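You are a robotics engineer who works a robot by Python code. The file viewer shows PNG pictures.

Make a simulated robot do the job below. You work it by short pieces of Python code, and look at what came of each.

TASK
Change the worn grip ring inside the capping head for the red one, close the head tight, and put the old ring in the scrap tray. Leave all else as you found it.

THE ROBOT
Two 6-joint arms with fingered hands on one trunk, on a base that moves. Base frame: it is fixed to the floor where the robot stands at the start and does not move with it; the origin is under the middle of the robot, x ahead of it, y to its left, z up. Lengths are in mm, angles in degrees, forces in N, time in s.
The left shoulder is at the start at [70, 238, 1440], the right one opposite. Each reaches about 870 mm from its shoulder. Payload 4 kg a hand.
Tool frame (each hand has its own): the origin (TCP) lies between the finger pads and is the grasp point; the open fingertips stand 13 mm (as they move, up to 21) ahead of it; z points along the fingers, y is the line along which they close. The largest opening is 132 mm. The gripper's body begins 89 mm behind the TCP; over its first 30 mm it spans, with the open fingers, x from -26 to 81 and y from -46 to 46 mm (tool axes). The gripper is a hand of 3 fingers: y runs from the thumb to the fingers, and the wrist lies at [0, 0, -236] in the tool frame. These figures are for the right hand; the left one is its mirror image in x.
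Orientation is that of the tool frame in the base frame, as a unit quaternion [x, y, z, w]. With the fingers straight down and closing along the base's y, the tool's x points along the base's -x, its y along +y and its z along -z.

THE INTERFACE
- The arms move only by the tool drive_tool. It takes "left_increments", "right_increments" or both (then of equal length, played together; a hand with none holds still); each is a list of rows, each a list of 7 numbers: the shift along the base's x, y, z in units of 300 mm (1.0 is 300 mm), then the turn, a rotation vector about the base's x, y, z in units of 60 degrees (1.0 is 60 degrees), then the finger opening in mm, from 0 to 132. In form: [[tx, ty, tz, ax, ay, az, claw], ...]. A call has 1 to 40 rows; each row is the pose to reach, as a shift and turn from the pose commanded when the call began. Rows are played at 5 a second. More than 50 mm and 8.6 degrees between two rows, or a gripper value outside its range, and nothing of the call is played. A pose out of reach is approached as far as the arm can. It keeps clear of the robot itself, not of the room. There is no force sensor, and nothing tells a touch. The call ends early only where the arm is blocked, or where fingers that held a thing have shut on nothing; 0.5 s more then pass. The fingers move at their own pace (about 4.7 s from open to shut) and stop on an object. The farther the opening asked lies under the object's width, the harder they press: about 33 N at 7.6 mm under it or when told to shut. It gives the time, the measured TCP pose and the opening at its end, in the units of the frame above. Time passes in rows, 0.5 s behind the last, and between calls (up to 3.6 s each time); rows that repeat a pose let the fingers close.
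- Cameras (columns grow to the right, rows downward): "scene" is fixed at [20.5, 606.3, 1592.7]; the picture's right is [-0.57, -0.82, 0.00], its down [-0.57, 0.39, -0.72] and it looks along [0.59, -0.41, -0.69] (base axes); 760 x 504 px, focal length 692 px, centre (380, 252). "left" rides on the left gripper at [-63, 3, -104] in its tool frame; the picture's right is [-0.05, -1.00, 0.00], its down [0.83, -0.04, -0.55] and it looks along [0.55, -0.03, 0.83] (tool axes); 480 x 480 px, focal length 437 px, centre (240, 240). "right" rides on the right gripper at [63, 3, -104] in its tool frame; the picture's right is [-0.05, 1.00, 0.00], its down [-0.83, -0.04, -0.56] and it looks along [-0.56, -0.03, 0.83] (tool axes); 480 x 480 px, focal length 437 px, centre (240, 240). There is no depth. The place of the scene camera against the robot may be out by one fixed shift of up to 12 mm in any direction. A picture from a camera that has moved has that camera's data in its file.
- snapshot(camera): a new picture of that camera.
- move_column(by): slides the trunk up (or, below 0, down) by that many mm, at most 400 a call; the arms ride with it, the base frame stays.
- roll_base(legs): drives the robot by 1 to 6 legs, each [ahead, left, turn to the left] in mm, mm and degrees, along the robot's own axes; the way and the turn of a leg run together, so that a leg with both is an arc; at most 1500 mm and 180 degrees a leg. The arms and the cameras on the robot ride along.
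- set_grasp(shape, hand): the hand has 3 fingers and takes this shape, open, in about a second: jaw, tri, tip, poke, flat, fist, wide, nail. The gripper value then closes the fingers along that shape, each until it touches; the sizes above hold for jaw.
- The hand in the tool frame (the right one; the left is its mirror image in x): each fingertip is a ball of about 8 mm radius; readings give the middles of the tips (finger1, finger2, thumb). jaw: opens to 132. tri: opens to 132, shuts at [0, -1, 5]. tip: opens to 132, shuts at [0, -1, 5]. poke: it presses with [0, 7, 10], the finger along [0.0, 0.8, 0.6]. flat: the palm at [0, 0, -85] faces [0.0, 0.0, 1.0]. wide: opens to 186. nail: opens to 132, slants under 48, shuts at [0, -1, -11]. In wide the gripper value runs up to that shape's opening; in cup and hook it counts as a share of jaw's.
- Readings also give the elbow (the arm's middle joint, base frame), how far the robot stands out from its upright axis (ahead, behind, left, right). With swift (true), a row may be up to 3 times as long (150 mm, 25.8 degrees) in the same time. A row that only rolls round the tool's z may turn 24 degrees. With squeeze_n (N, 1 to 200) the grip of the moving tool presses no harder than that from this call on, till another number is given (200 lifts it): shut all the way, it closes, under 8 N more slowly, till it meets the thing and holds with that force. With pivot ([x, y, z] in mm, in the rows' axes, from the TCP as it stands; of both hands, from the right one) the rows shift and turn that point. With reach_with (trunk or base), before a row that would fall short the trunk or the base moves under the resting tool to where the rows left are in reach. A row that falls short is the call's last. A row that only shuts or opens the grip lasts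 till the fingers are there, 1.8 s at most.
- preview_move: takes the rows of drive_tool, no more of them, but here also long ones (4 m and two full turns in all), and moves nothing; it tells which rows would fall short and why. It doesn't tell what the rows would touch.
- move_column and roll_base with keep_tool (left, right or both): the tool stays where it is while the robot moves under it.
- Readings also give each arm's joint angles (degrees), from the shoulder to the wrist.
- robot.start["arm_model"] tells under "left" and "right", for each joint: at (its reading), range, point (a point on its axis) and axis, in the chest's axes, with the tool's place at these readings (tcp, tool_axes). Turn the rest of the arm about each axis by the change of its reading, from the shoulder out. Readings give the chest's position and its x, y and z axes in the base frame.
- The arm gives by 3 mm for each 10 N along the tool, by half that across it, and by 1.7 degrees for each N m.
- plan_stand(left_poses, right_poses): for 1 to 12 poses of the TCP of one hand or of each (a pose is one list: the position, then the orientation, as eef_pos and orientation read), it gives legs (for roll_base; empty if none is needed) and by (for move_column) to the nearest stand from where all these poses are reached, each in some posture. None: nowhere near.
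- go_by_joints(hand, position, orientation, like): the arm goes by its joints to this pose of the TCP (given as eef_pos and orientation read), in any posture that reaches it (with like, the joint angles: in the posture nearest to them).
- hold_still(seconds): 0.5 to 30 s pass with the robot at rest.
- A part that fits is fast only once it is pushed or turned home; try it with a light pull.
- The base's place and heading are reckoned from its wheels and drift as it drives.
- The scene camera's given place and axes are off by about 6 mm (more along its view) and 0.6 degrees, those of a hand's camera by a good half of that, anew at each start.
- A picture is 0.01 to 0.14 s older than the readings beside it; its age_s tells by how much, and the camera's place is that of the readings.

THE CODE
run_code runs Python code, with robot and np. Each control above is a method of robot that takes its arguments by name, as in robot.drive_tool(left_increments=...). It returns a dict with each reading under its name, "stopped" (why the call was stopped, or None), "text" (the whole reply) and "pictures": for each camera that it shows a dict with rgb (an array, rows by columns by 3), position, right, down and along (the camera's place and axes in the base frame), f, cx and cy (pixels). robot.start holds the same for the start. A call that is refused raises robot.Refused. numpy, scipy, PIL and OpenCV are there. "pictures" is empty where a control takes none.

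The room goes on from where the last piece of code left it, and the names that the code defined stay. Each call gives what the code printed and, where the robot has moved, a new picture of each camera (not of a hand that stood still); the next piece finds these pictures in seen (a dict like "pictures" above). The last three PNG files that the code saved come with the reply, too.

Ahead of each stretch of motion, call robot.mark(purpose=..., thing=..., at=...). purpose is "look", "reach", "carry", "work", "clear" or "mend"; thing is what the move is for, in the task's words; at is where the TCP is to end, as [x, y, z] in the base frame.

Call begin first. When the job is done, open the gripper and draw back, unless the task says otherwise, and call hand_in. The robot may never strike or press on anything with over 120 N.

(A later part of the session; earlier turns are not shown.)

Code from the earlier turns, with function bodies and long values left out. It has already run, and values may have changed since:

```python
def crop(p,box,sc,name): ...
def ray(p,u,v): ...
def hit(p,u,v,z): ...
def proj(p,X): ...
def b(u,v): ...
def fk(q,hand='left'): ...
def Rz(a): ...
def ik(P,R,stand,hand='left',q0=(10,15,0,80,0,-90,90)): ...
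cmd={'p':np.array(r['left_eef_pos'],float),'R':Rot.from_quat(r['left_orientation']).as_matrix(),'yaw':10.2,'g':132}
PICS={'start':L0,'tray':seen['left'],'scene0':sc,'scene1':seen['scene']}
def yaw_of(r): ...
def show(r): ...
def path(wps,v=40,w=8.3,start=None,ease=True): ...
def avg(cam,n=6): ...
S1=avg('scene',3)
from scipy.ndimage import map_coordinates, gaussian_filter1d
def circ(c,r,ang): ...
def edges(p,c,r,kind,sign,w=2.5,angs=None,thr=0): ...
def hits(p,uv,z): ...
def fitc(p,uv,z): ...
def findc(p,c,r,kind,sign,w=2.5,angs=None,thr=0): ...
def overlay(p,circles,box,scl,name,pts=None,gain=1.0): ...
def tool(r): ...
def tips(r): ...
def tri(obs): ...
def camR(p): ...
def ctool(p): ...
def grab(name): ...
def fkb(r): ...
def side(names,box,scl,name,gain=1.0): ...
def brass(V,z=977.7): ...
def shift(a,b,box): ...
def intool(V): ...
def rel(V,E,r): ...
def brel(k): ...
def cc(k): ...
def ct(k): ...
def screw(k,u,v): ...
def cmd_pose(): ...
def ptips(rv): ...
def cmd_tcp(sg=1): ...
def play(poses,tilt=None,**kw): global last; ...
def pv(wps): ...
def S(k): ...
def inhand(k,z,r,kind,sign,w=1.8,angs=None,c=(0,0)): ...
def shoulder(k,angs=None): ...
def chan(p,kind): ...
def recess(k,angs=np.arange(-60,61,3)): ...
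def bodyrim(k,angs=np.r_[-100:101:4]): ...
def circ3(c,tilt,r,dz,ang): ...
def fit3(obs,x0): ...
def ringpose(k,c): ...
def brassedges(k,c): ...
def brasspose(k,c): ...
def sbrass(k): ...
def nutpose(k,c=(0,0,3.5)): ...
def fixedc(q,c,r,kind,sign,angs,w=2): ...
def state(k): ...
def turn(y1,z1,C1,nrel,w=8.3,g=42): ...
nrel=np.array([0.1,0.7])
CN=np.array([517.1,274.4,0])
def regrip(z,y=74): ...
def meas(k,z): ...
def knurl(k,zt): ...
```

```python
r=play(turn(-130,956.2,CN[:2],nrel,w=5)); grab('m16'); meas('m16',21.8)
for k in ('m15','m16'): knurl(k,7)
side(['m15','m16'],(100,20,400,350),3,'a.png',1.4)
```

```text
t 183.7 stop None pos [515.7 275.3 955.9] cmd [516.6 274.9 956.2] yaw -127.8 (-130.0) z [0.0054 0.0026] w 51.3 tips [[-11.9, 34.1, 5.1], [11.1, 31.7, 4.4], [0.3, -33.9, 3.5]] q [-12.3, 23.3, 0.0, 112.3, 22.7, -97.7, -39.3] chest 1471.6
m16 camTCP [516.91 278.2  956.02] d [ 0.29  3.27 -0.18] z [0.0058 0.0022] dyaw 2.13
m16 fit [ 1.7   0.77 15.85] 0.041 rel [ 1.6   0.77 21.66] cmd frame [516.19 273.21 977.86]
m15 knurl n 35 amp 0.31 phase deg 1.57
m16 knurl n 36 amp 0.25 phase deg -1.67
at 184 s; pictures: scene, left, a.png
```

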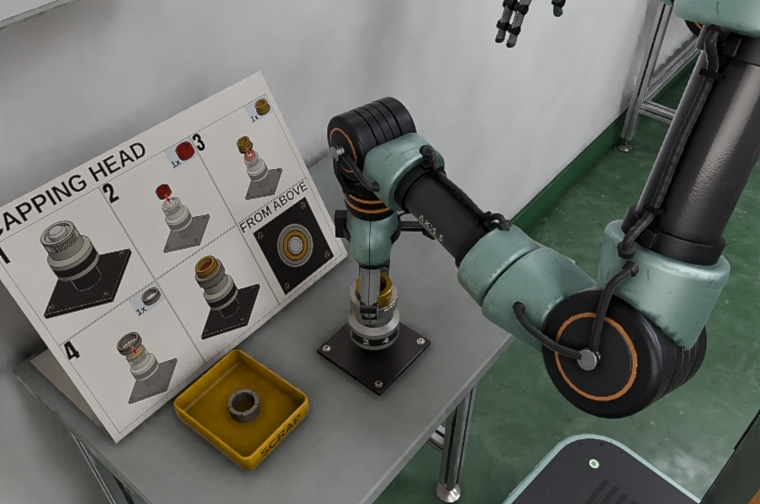

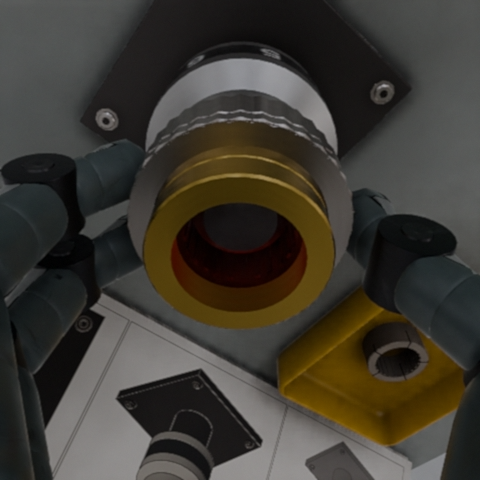

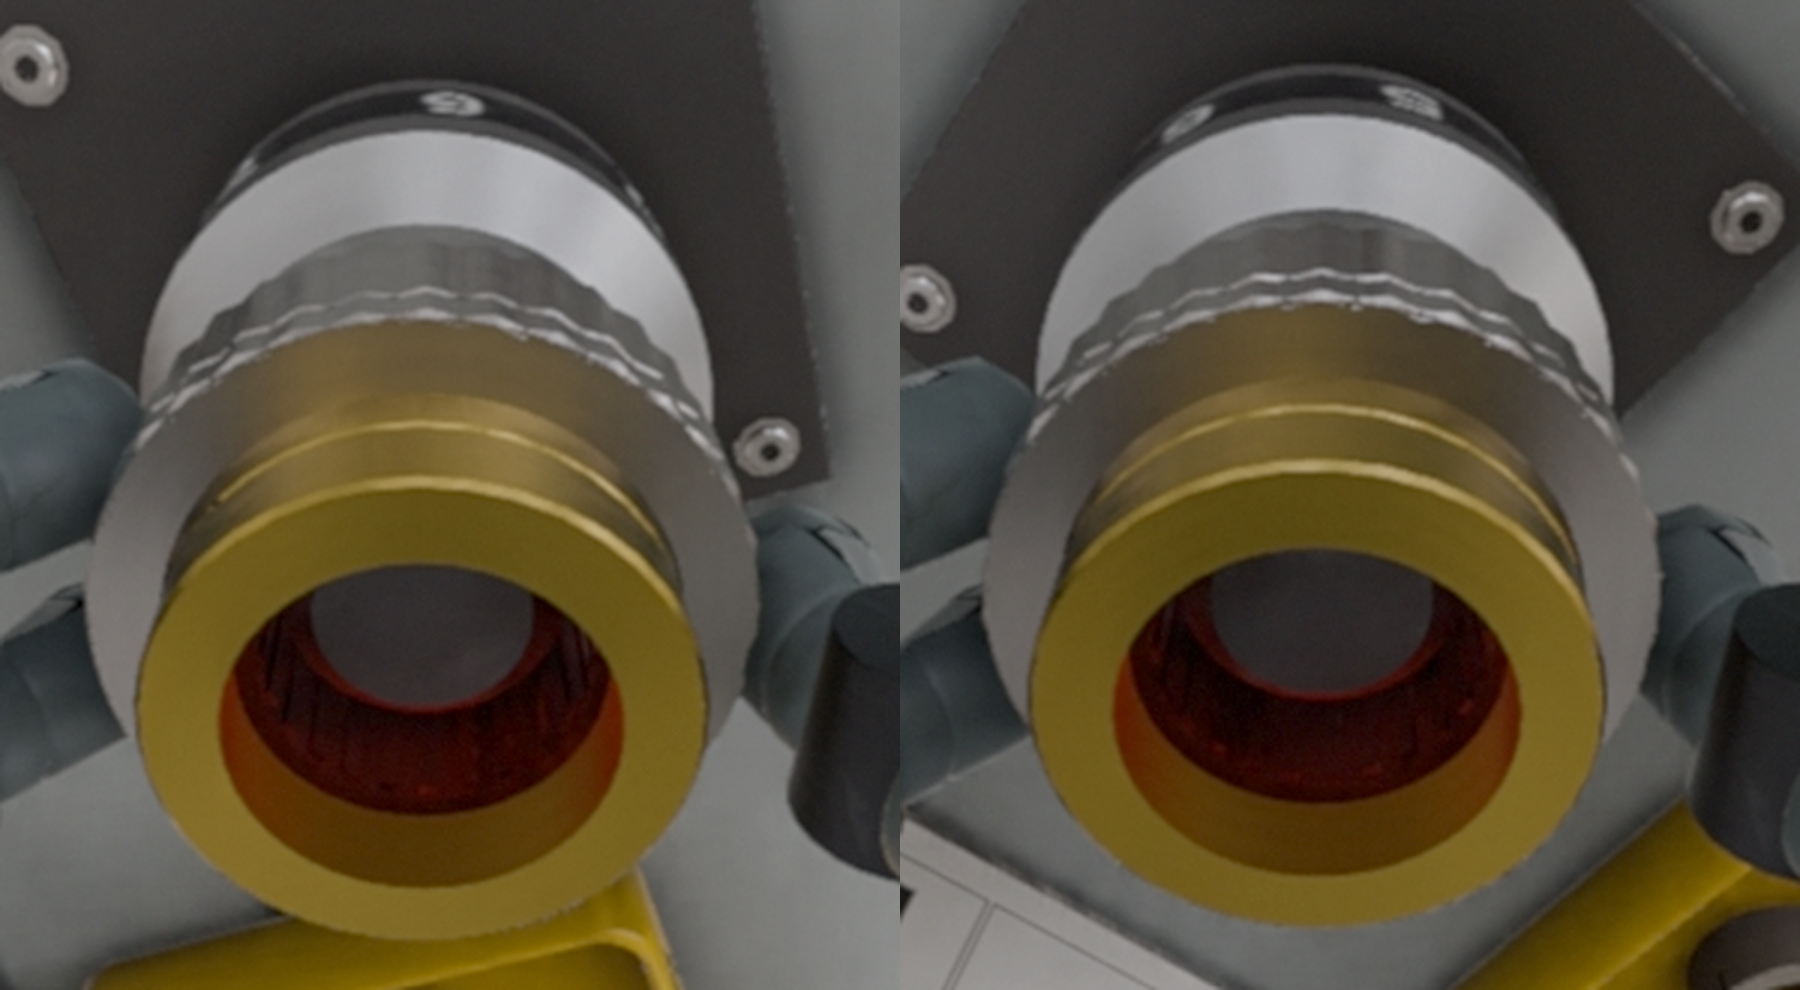

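```python
r=play(turn(-144,956.2,CN[:2],nrel,w=4)); grab('m17'); meas('m17',21.8)
for k in ('m16','m17'): knurl(k,5.8)
side(['m16','m17'],(100,20,400,350),3,'a.png',1.4)
side(['m16','m17'],(150,80,330,150),5,'b.png',1.4)
```

```text
t 185.1 stop None pos [523.5 280.3 956.8] cmd [516.8 275.  956.2] yaw -142.7 (-144.0) z [0.0133 0.0045] w 48.8 tips [[-11.8, 34.8, 4.9], [12.5, 28.3, 5.4], [0.4, -32.6, 3.3]] q [-11.8, 23.4, 0.0, 112.0, 22.8, -97.5, -54.2] chest 1470.9
m17 camTCP [522.73 281.69 956.96] d [5.96 6.66 0.76] z [0.0107 0.0035] dyaw 1.26
m17 fit [ 1.64  1.78 15.42] 0.472 rel [-0.2   1.72 19.33] cmd frame [517.94 273.75 975.53]
m16 knurl n 34 amp 0.62 phase deg -2.57
m17 knurl n 24 amp 0.24 phase deg 4.65
at 185 s; pictures: scene, left, a.png, b.png
```

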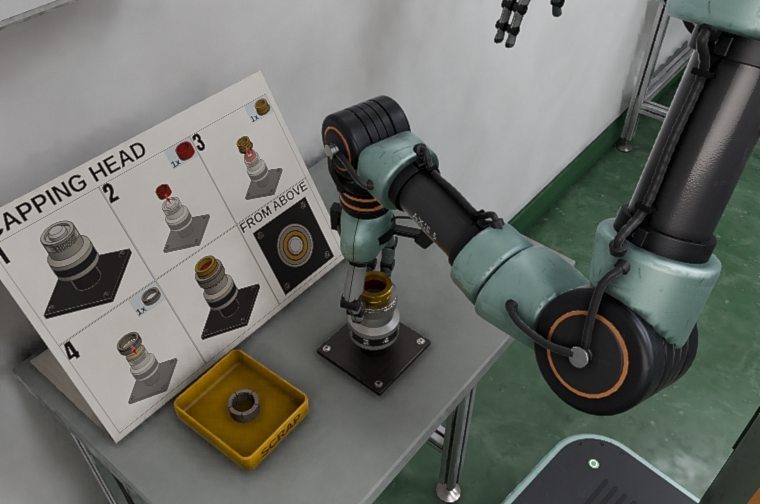

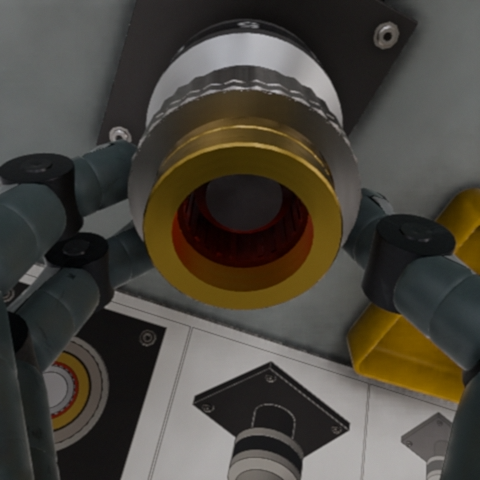

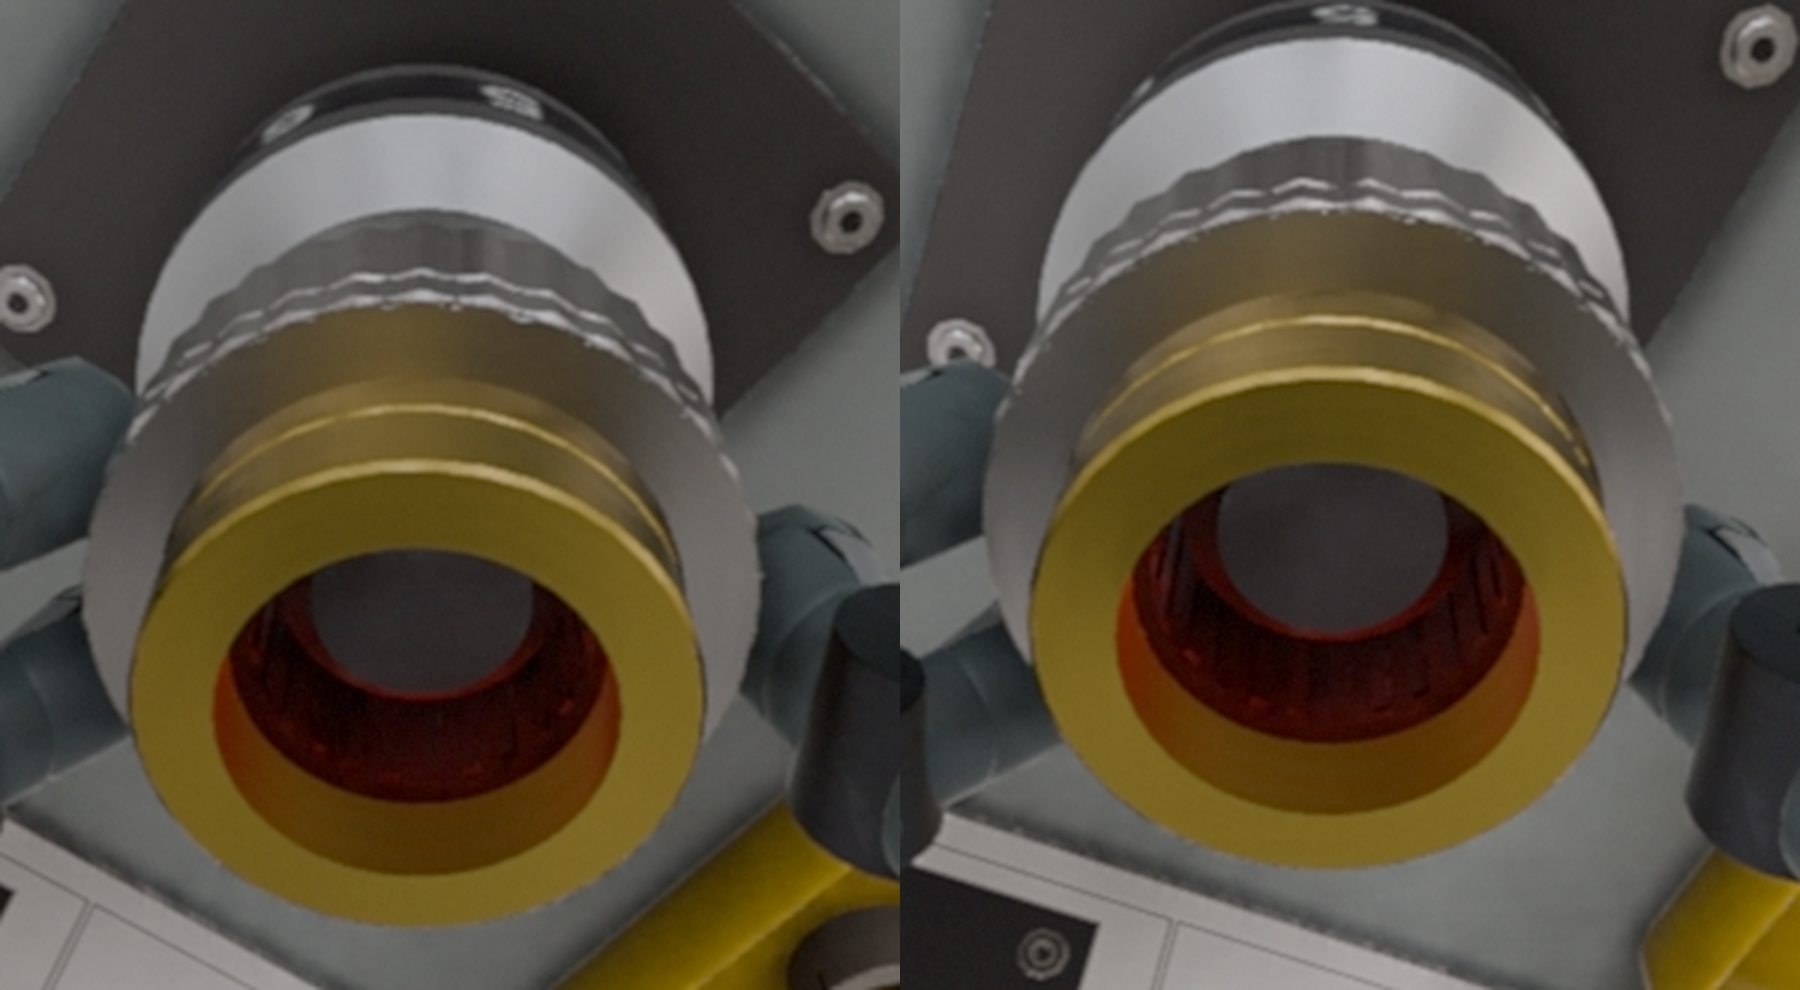

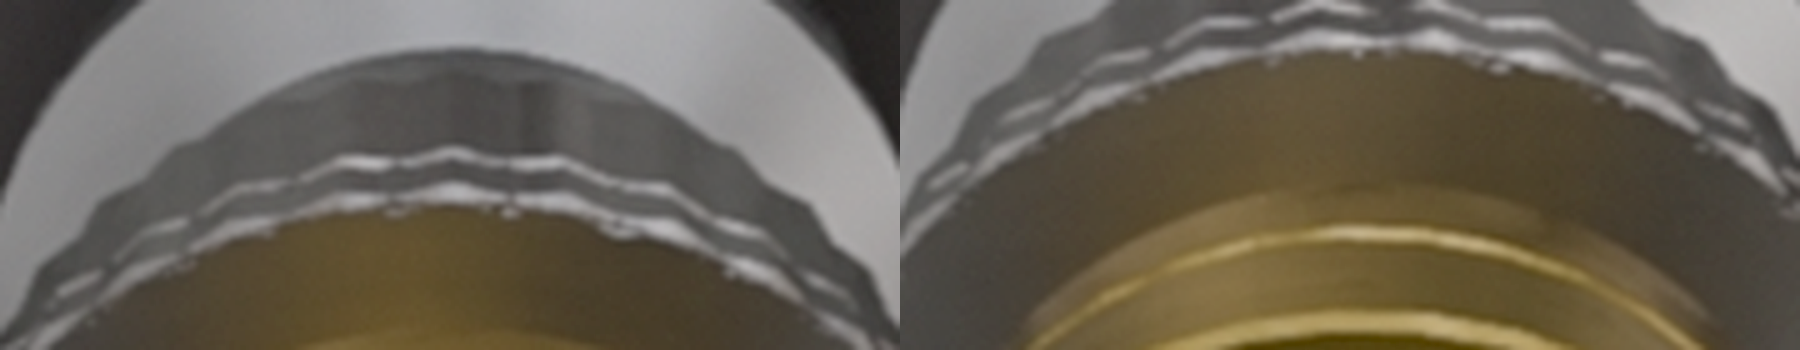

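```python
robot.mark(purpose='clear',thing='nut of the capping head',at=[500,300,1050])
p=cmd['p'].copy()
r=play([(p+[2,1.5,0],-144,84)])
r=play(path([(p+[1,1,50],-144,88),((505,295,1050),-144,90)],v=30))
grab('f1')
F=avg('scene',4); PICS['final']=F; PICS['S1']=S1
side(['S1','final'],(335,260,415,365),10,'a.png')
side(['f1'],(60,0,360,230),3.5,'b.png',1.4)
sbrass('final')
print('tray',shift('S1','final',(255,425,315,472)),'board',shift('S1','final',(10,80,290,330)),'plate',shift('S1','final',(340,360,415,400)))
```

```text
t 185.8 stop None pos [515.9 275.3 957.4] cmd [518.8 276.5 956.2] yaw -143.9 (-144.0) z [ 0.0025 -0.0013] w 56.1 tips [[-11.4, 38.2, 5.6], [11.0, 33.1, 4.8], [0.5, -37.4, 4.1]] q [-12.0, 23.5, 0.0, 111.9, 23.4, -97.8, -55.3] chest 1470.8
t 187.3 stop None pos [ 502.7  294.6 1048.1] cmd [ 505.  295. 1050.] yaw -143.9 (-144.0) z [ 0.0012 -0.0038] w 88.0 tips [[-12.2, 51.9, 4.7], [12.3, 51.9, 5.4], [-1.2, -53.3, 4.3]] q [-12.3, 42.7, 0.0, 124.7, 43.1, -103.3, -40.6] chest 1468.8
f1 camTCP [ 503.38  294.9  1049.21] d [-1.62 -0.1  -0.79] z [-0.0006 -0.0043] dyaw 0.09
final scene brass [517.18 274.78  15.58] 0.07
tray (array([-0.03,  0.06], dtype=float32), 0.981) board (array([ 0.03, -0.02], dtype=float32), 0.999) plate (array([ 0.08, -0.05], dtype=float32), 0.998)
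at 187 s; pictures: scene, left, a.png, b.png
```

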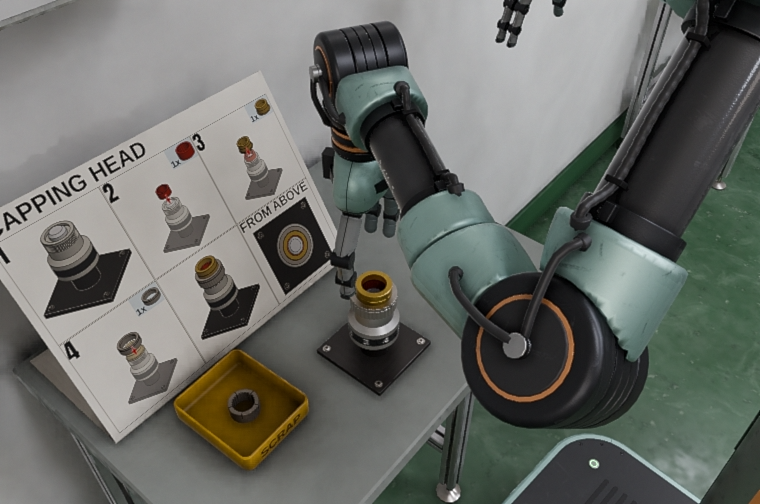

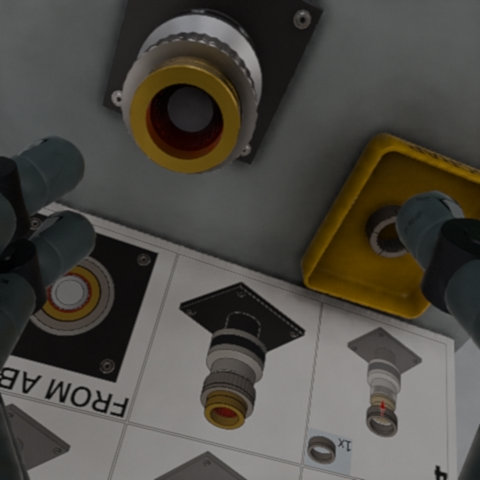

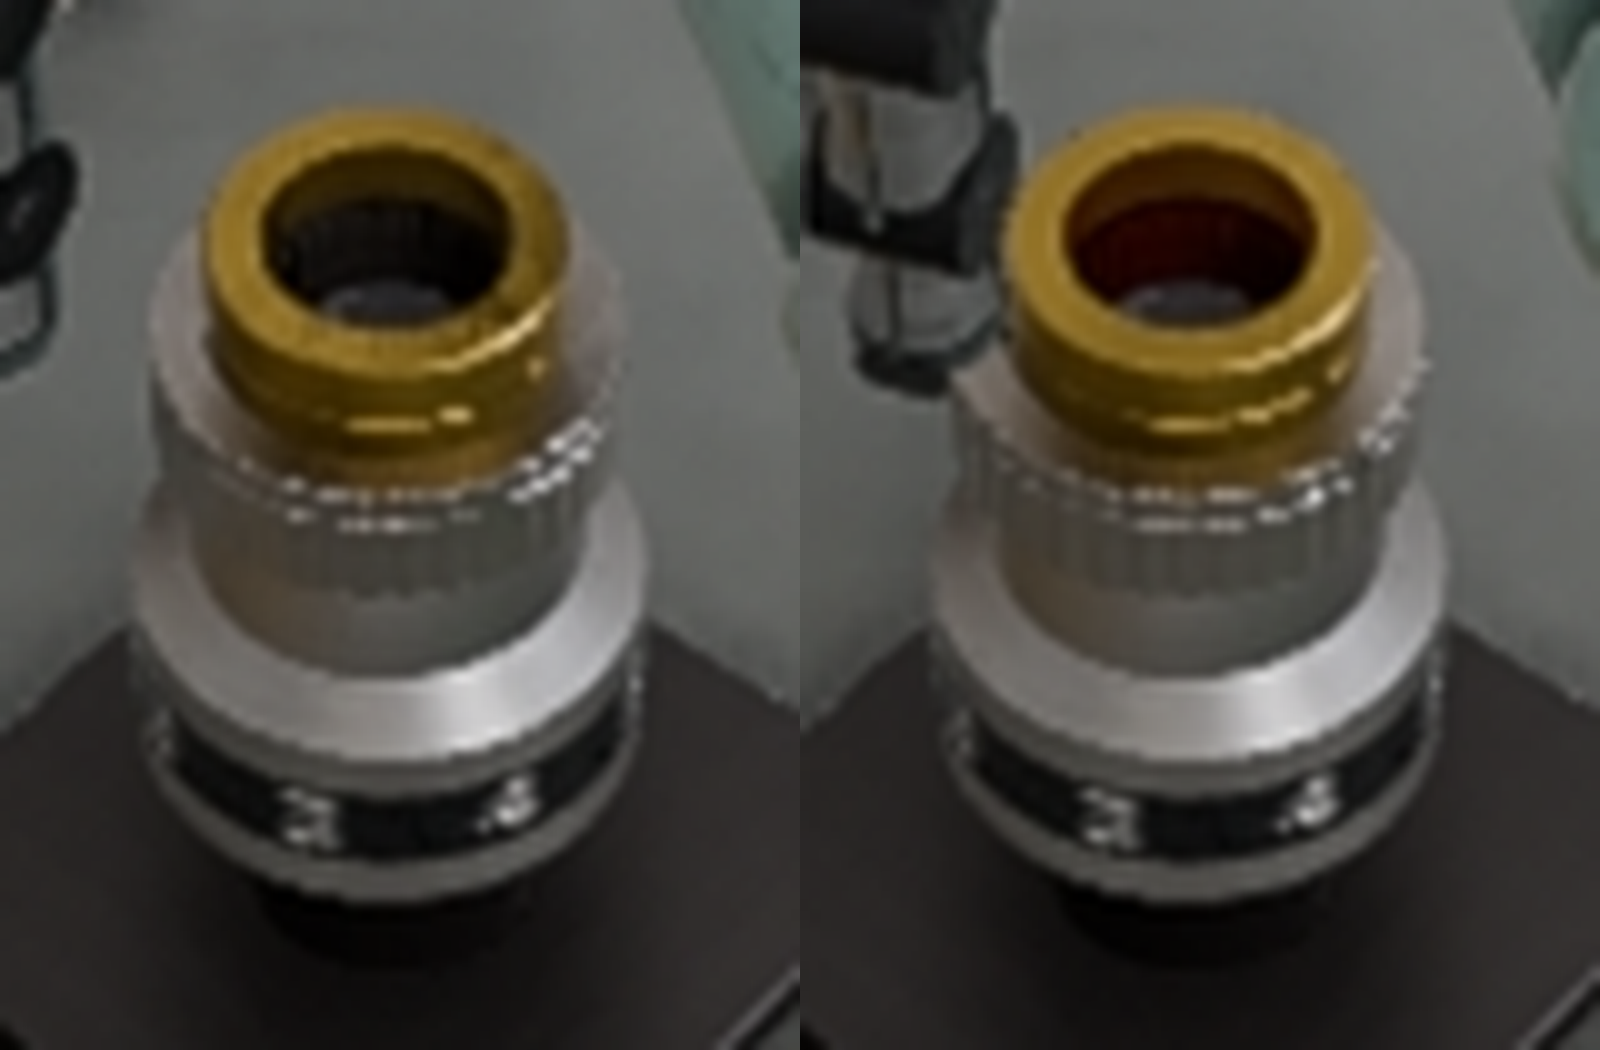

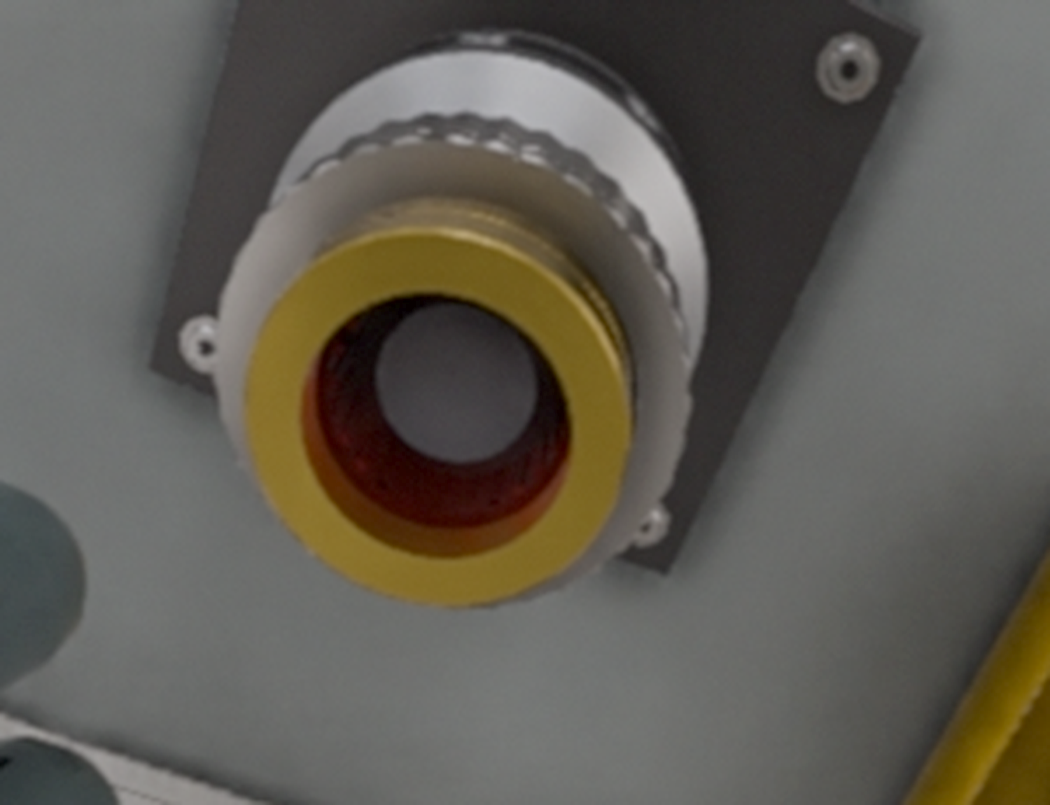

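Request:
hand_in()

```text
Handed in.
```

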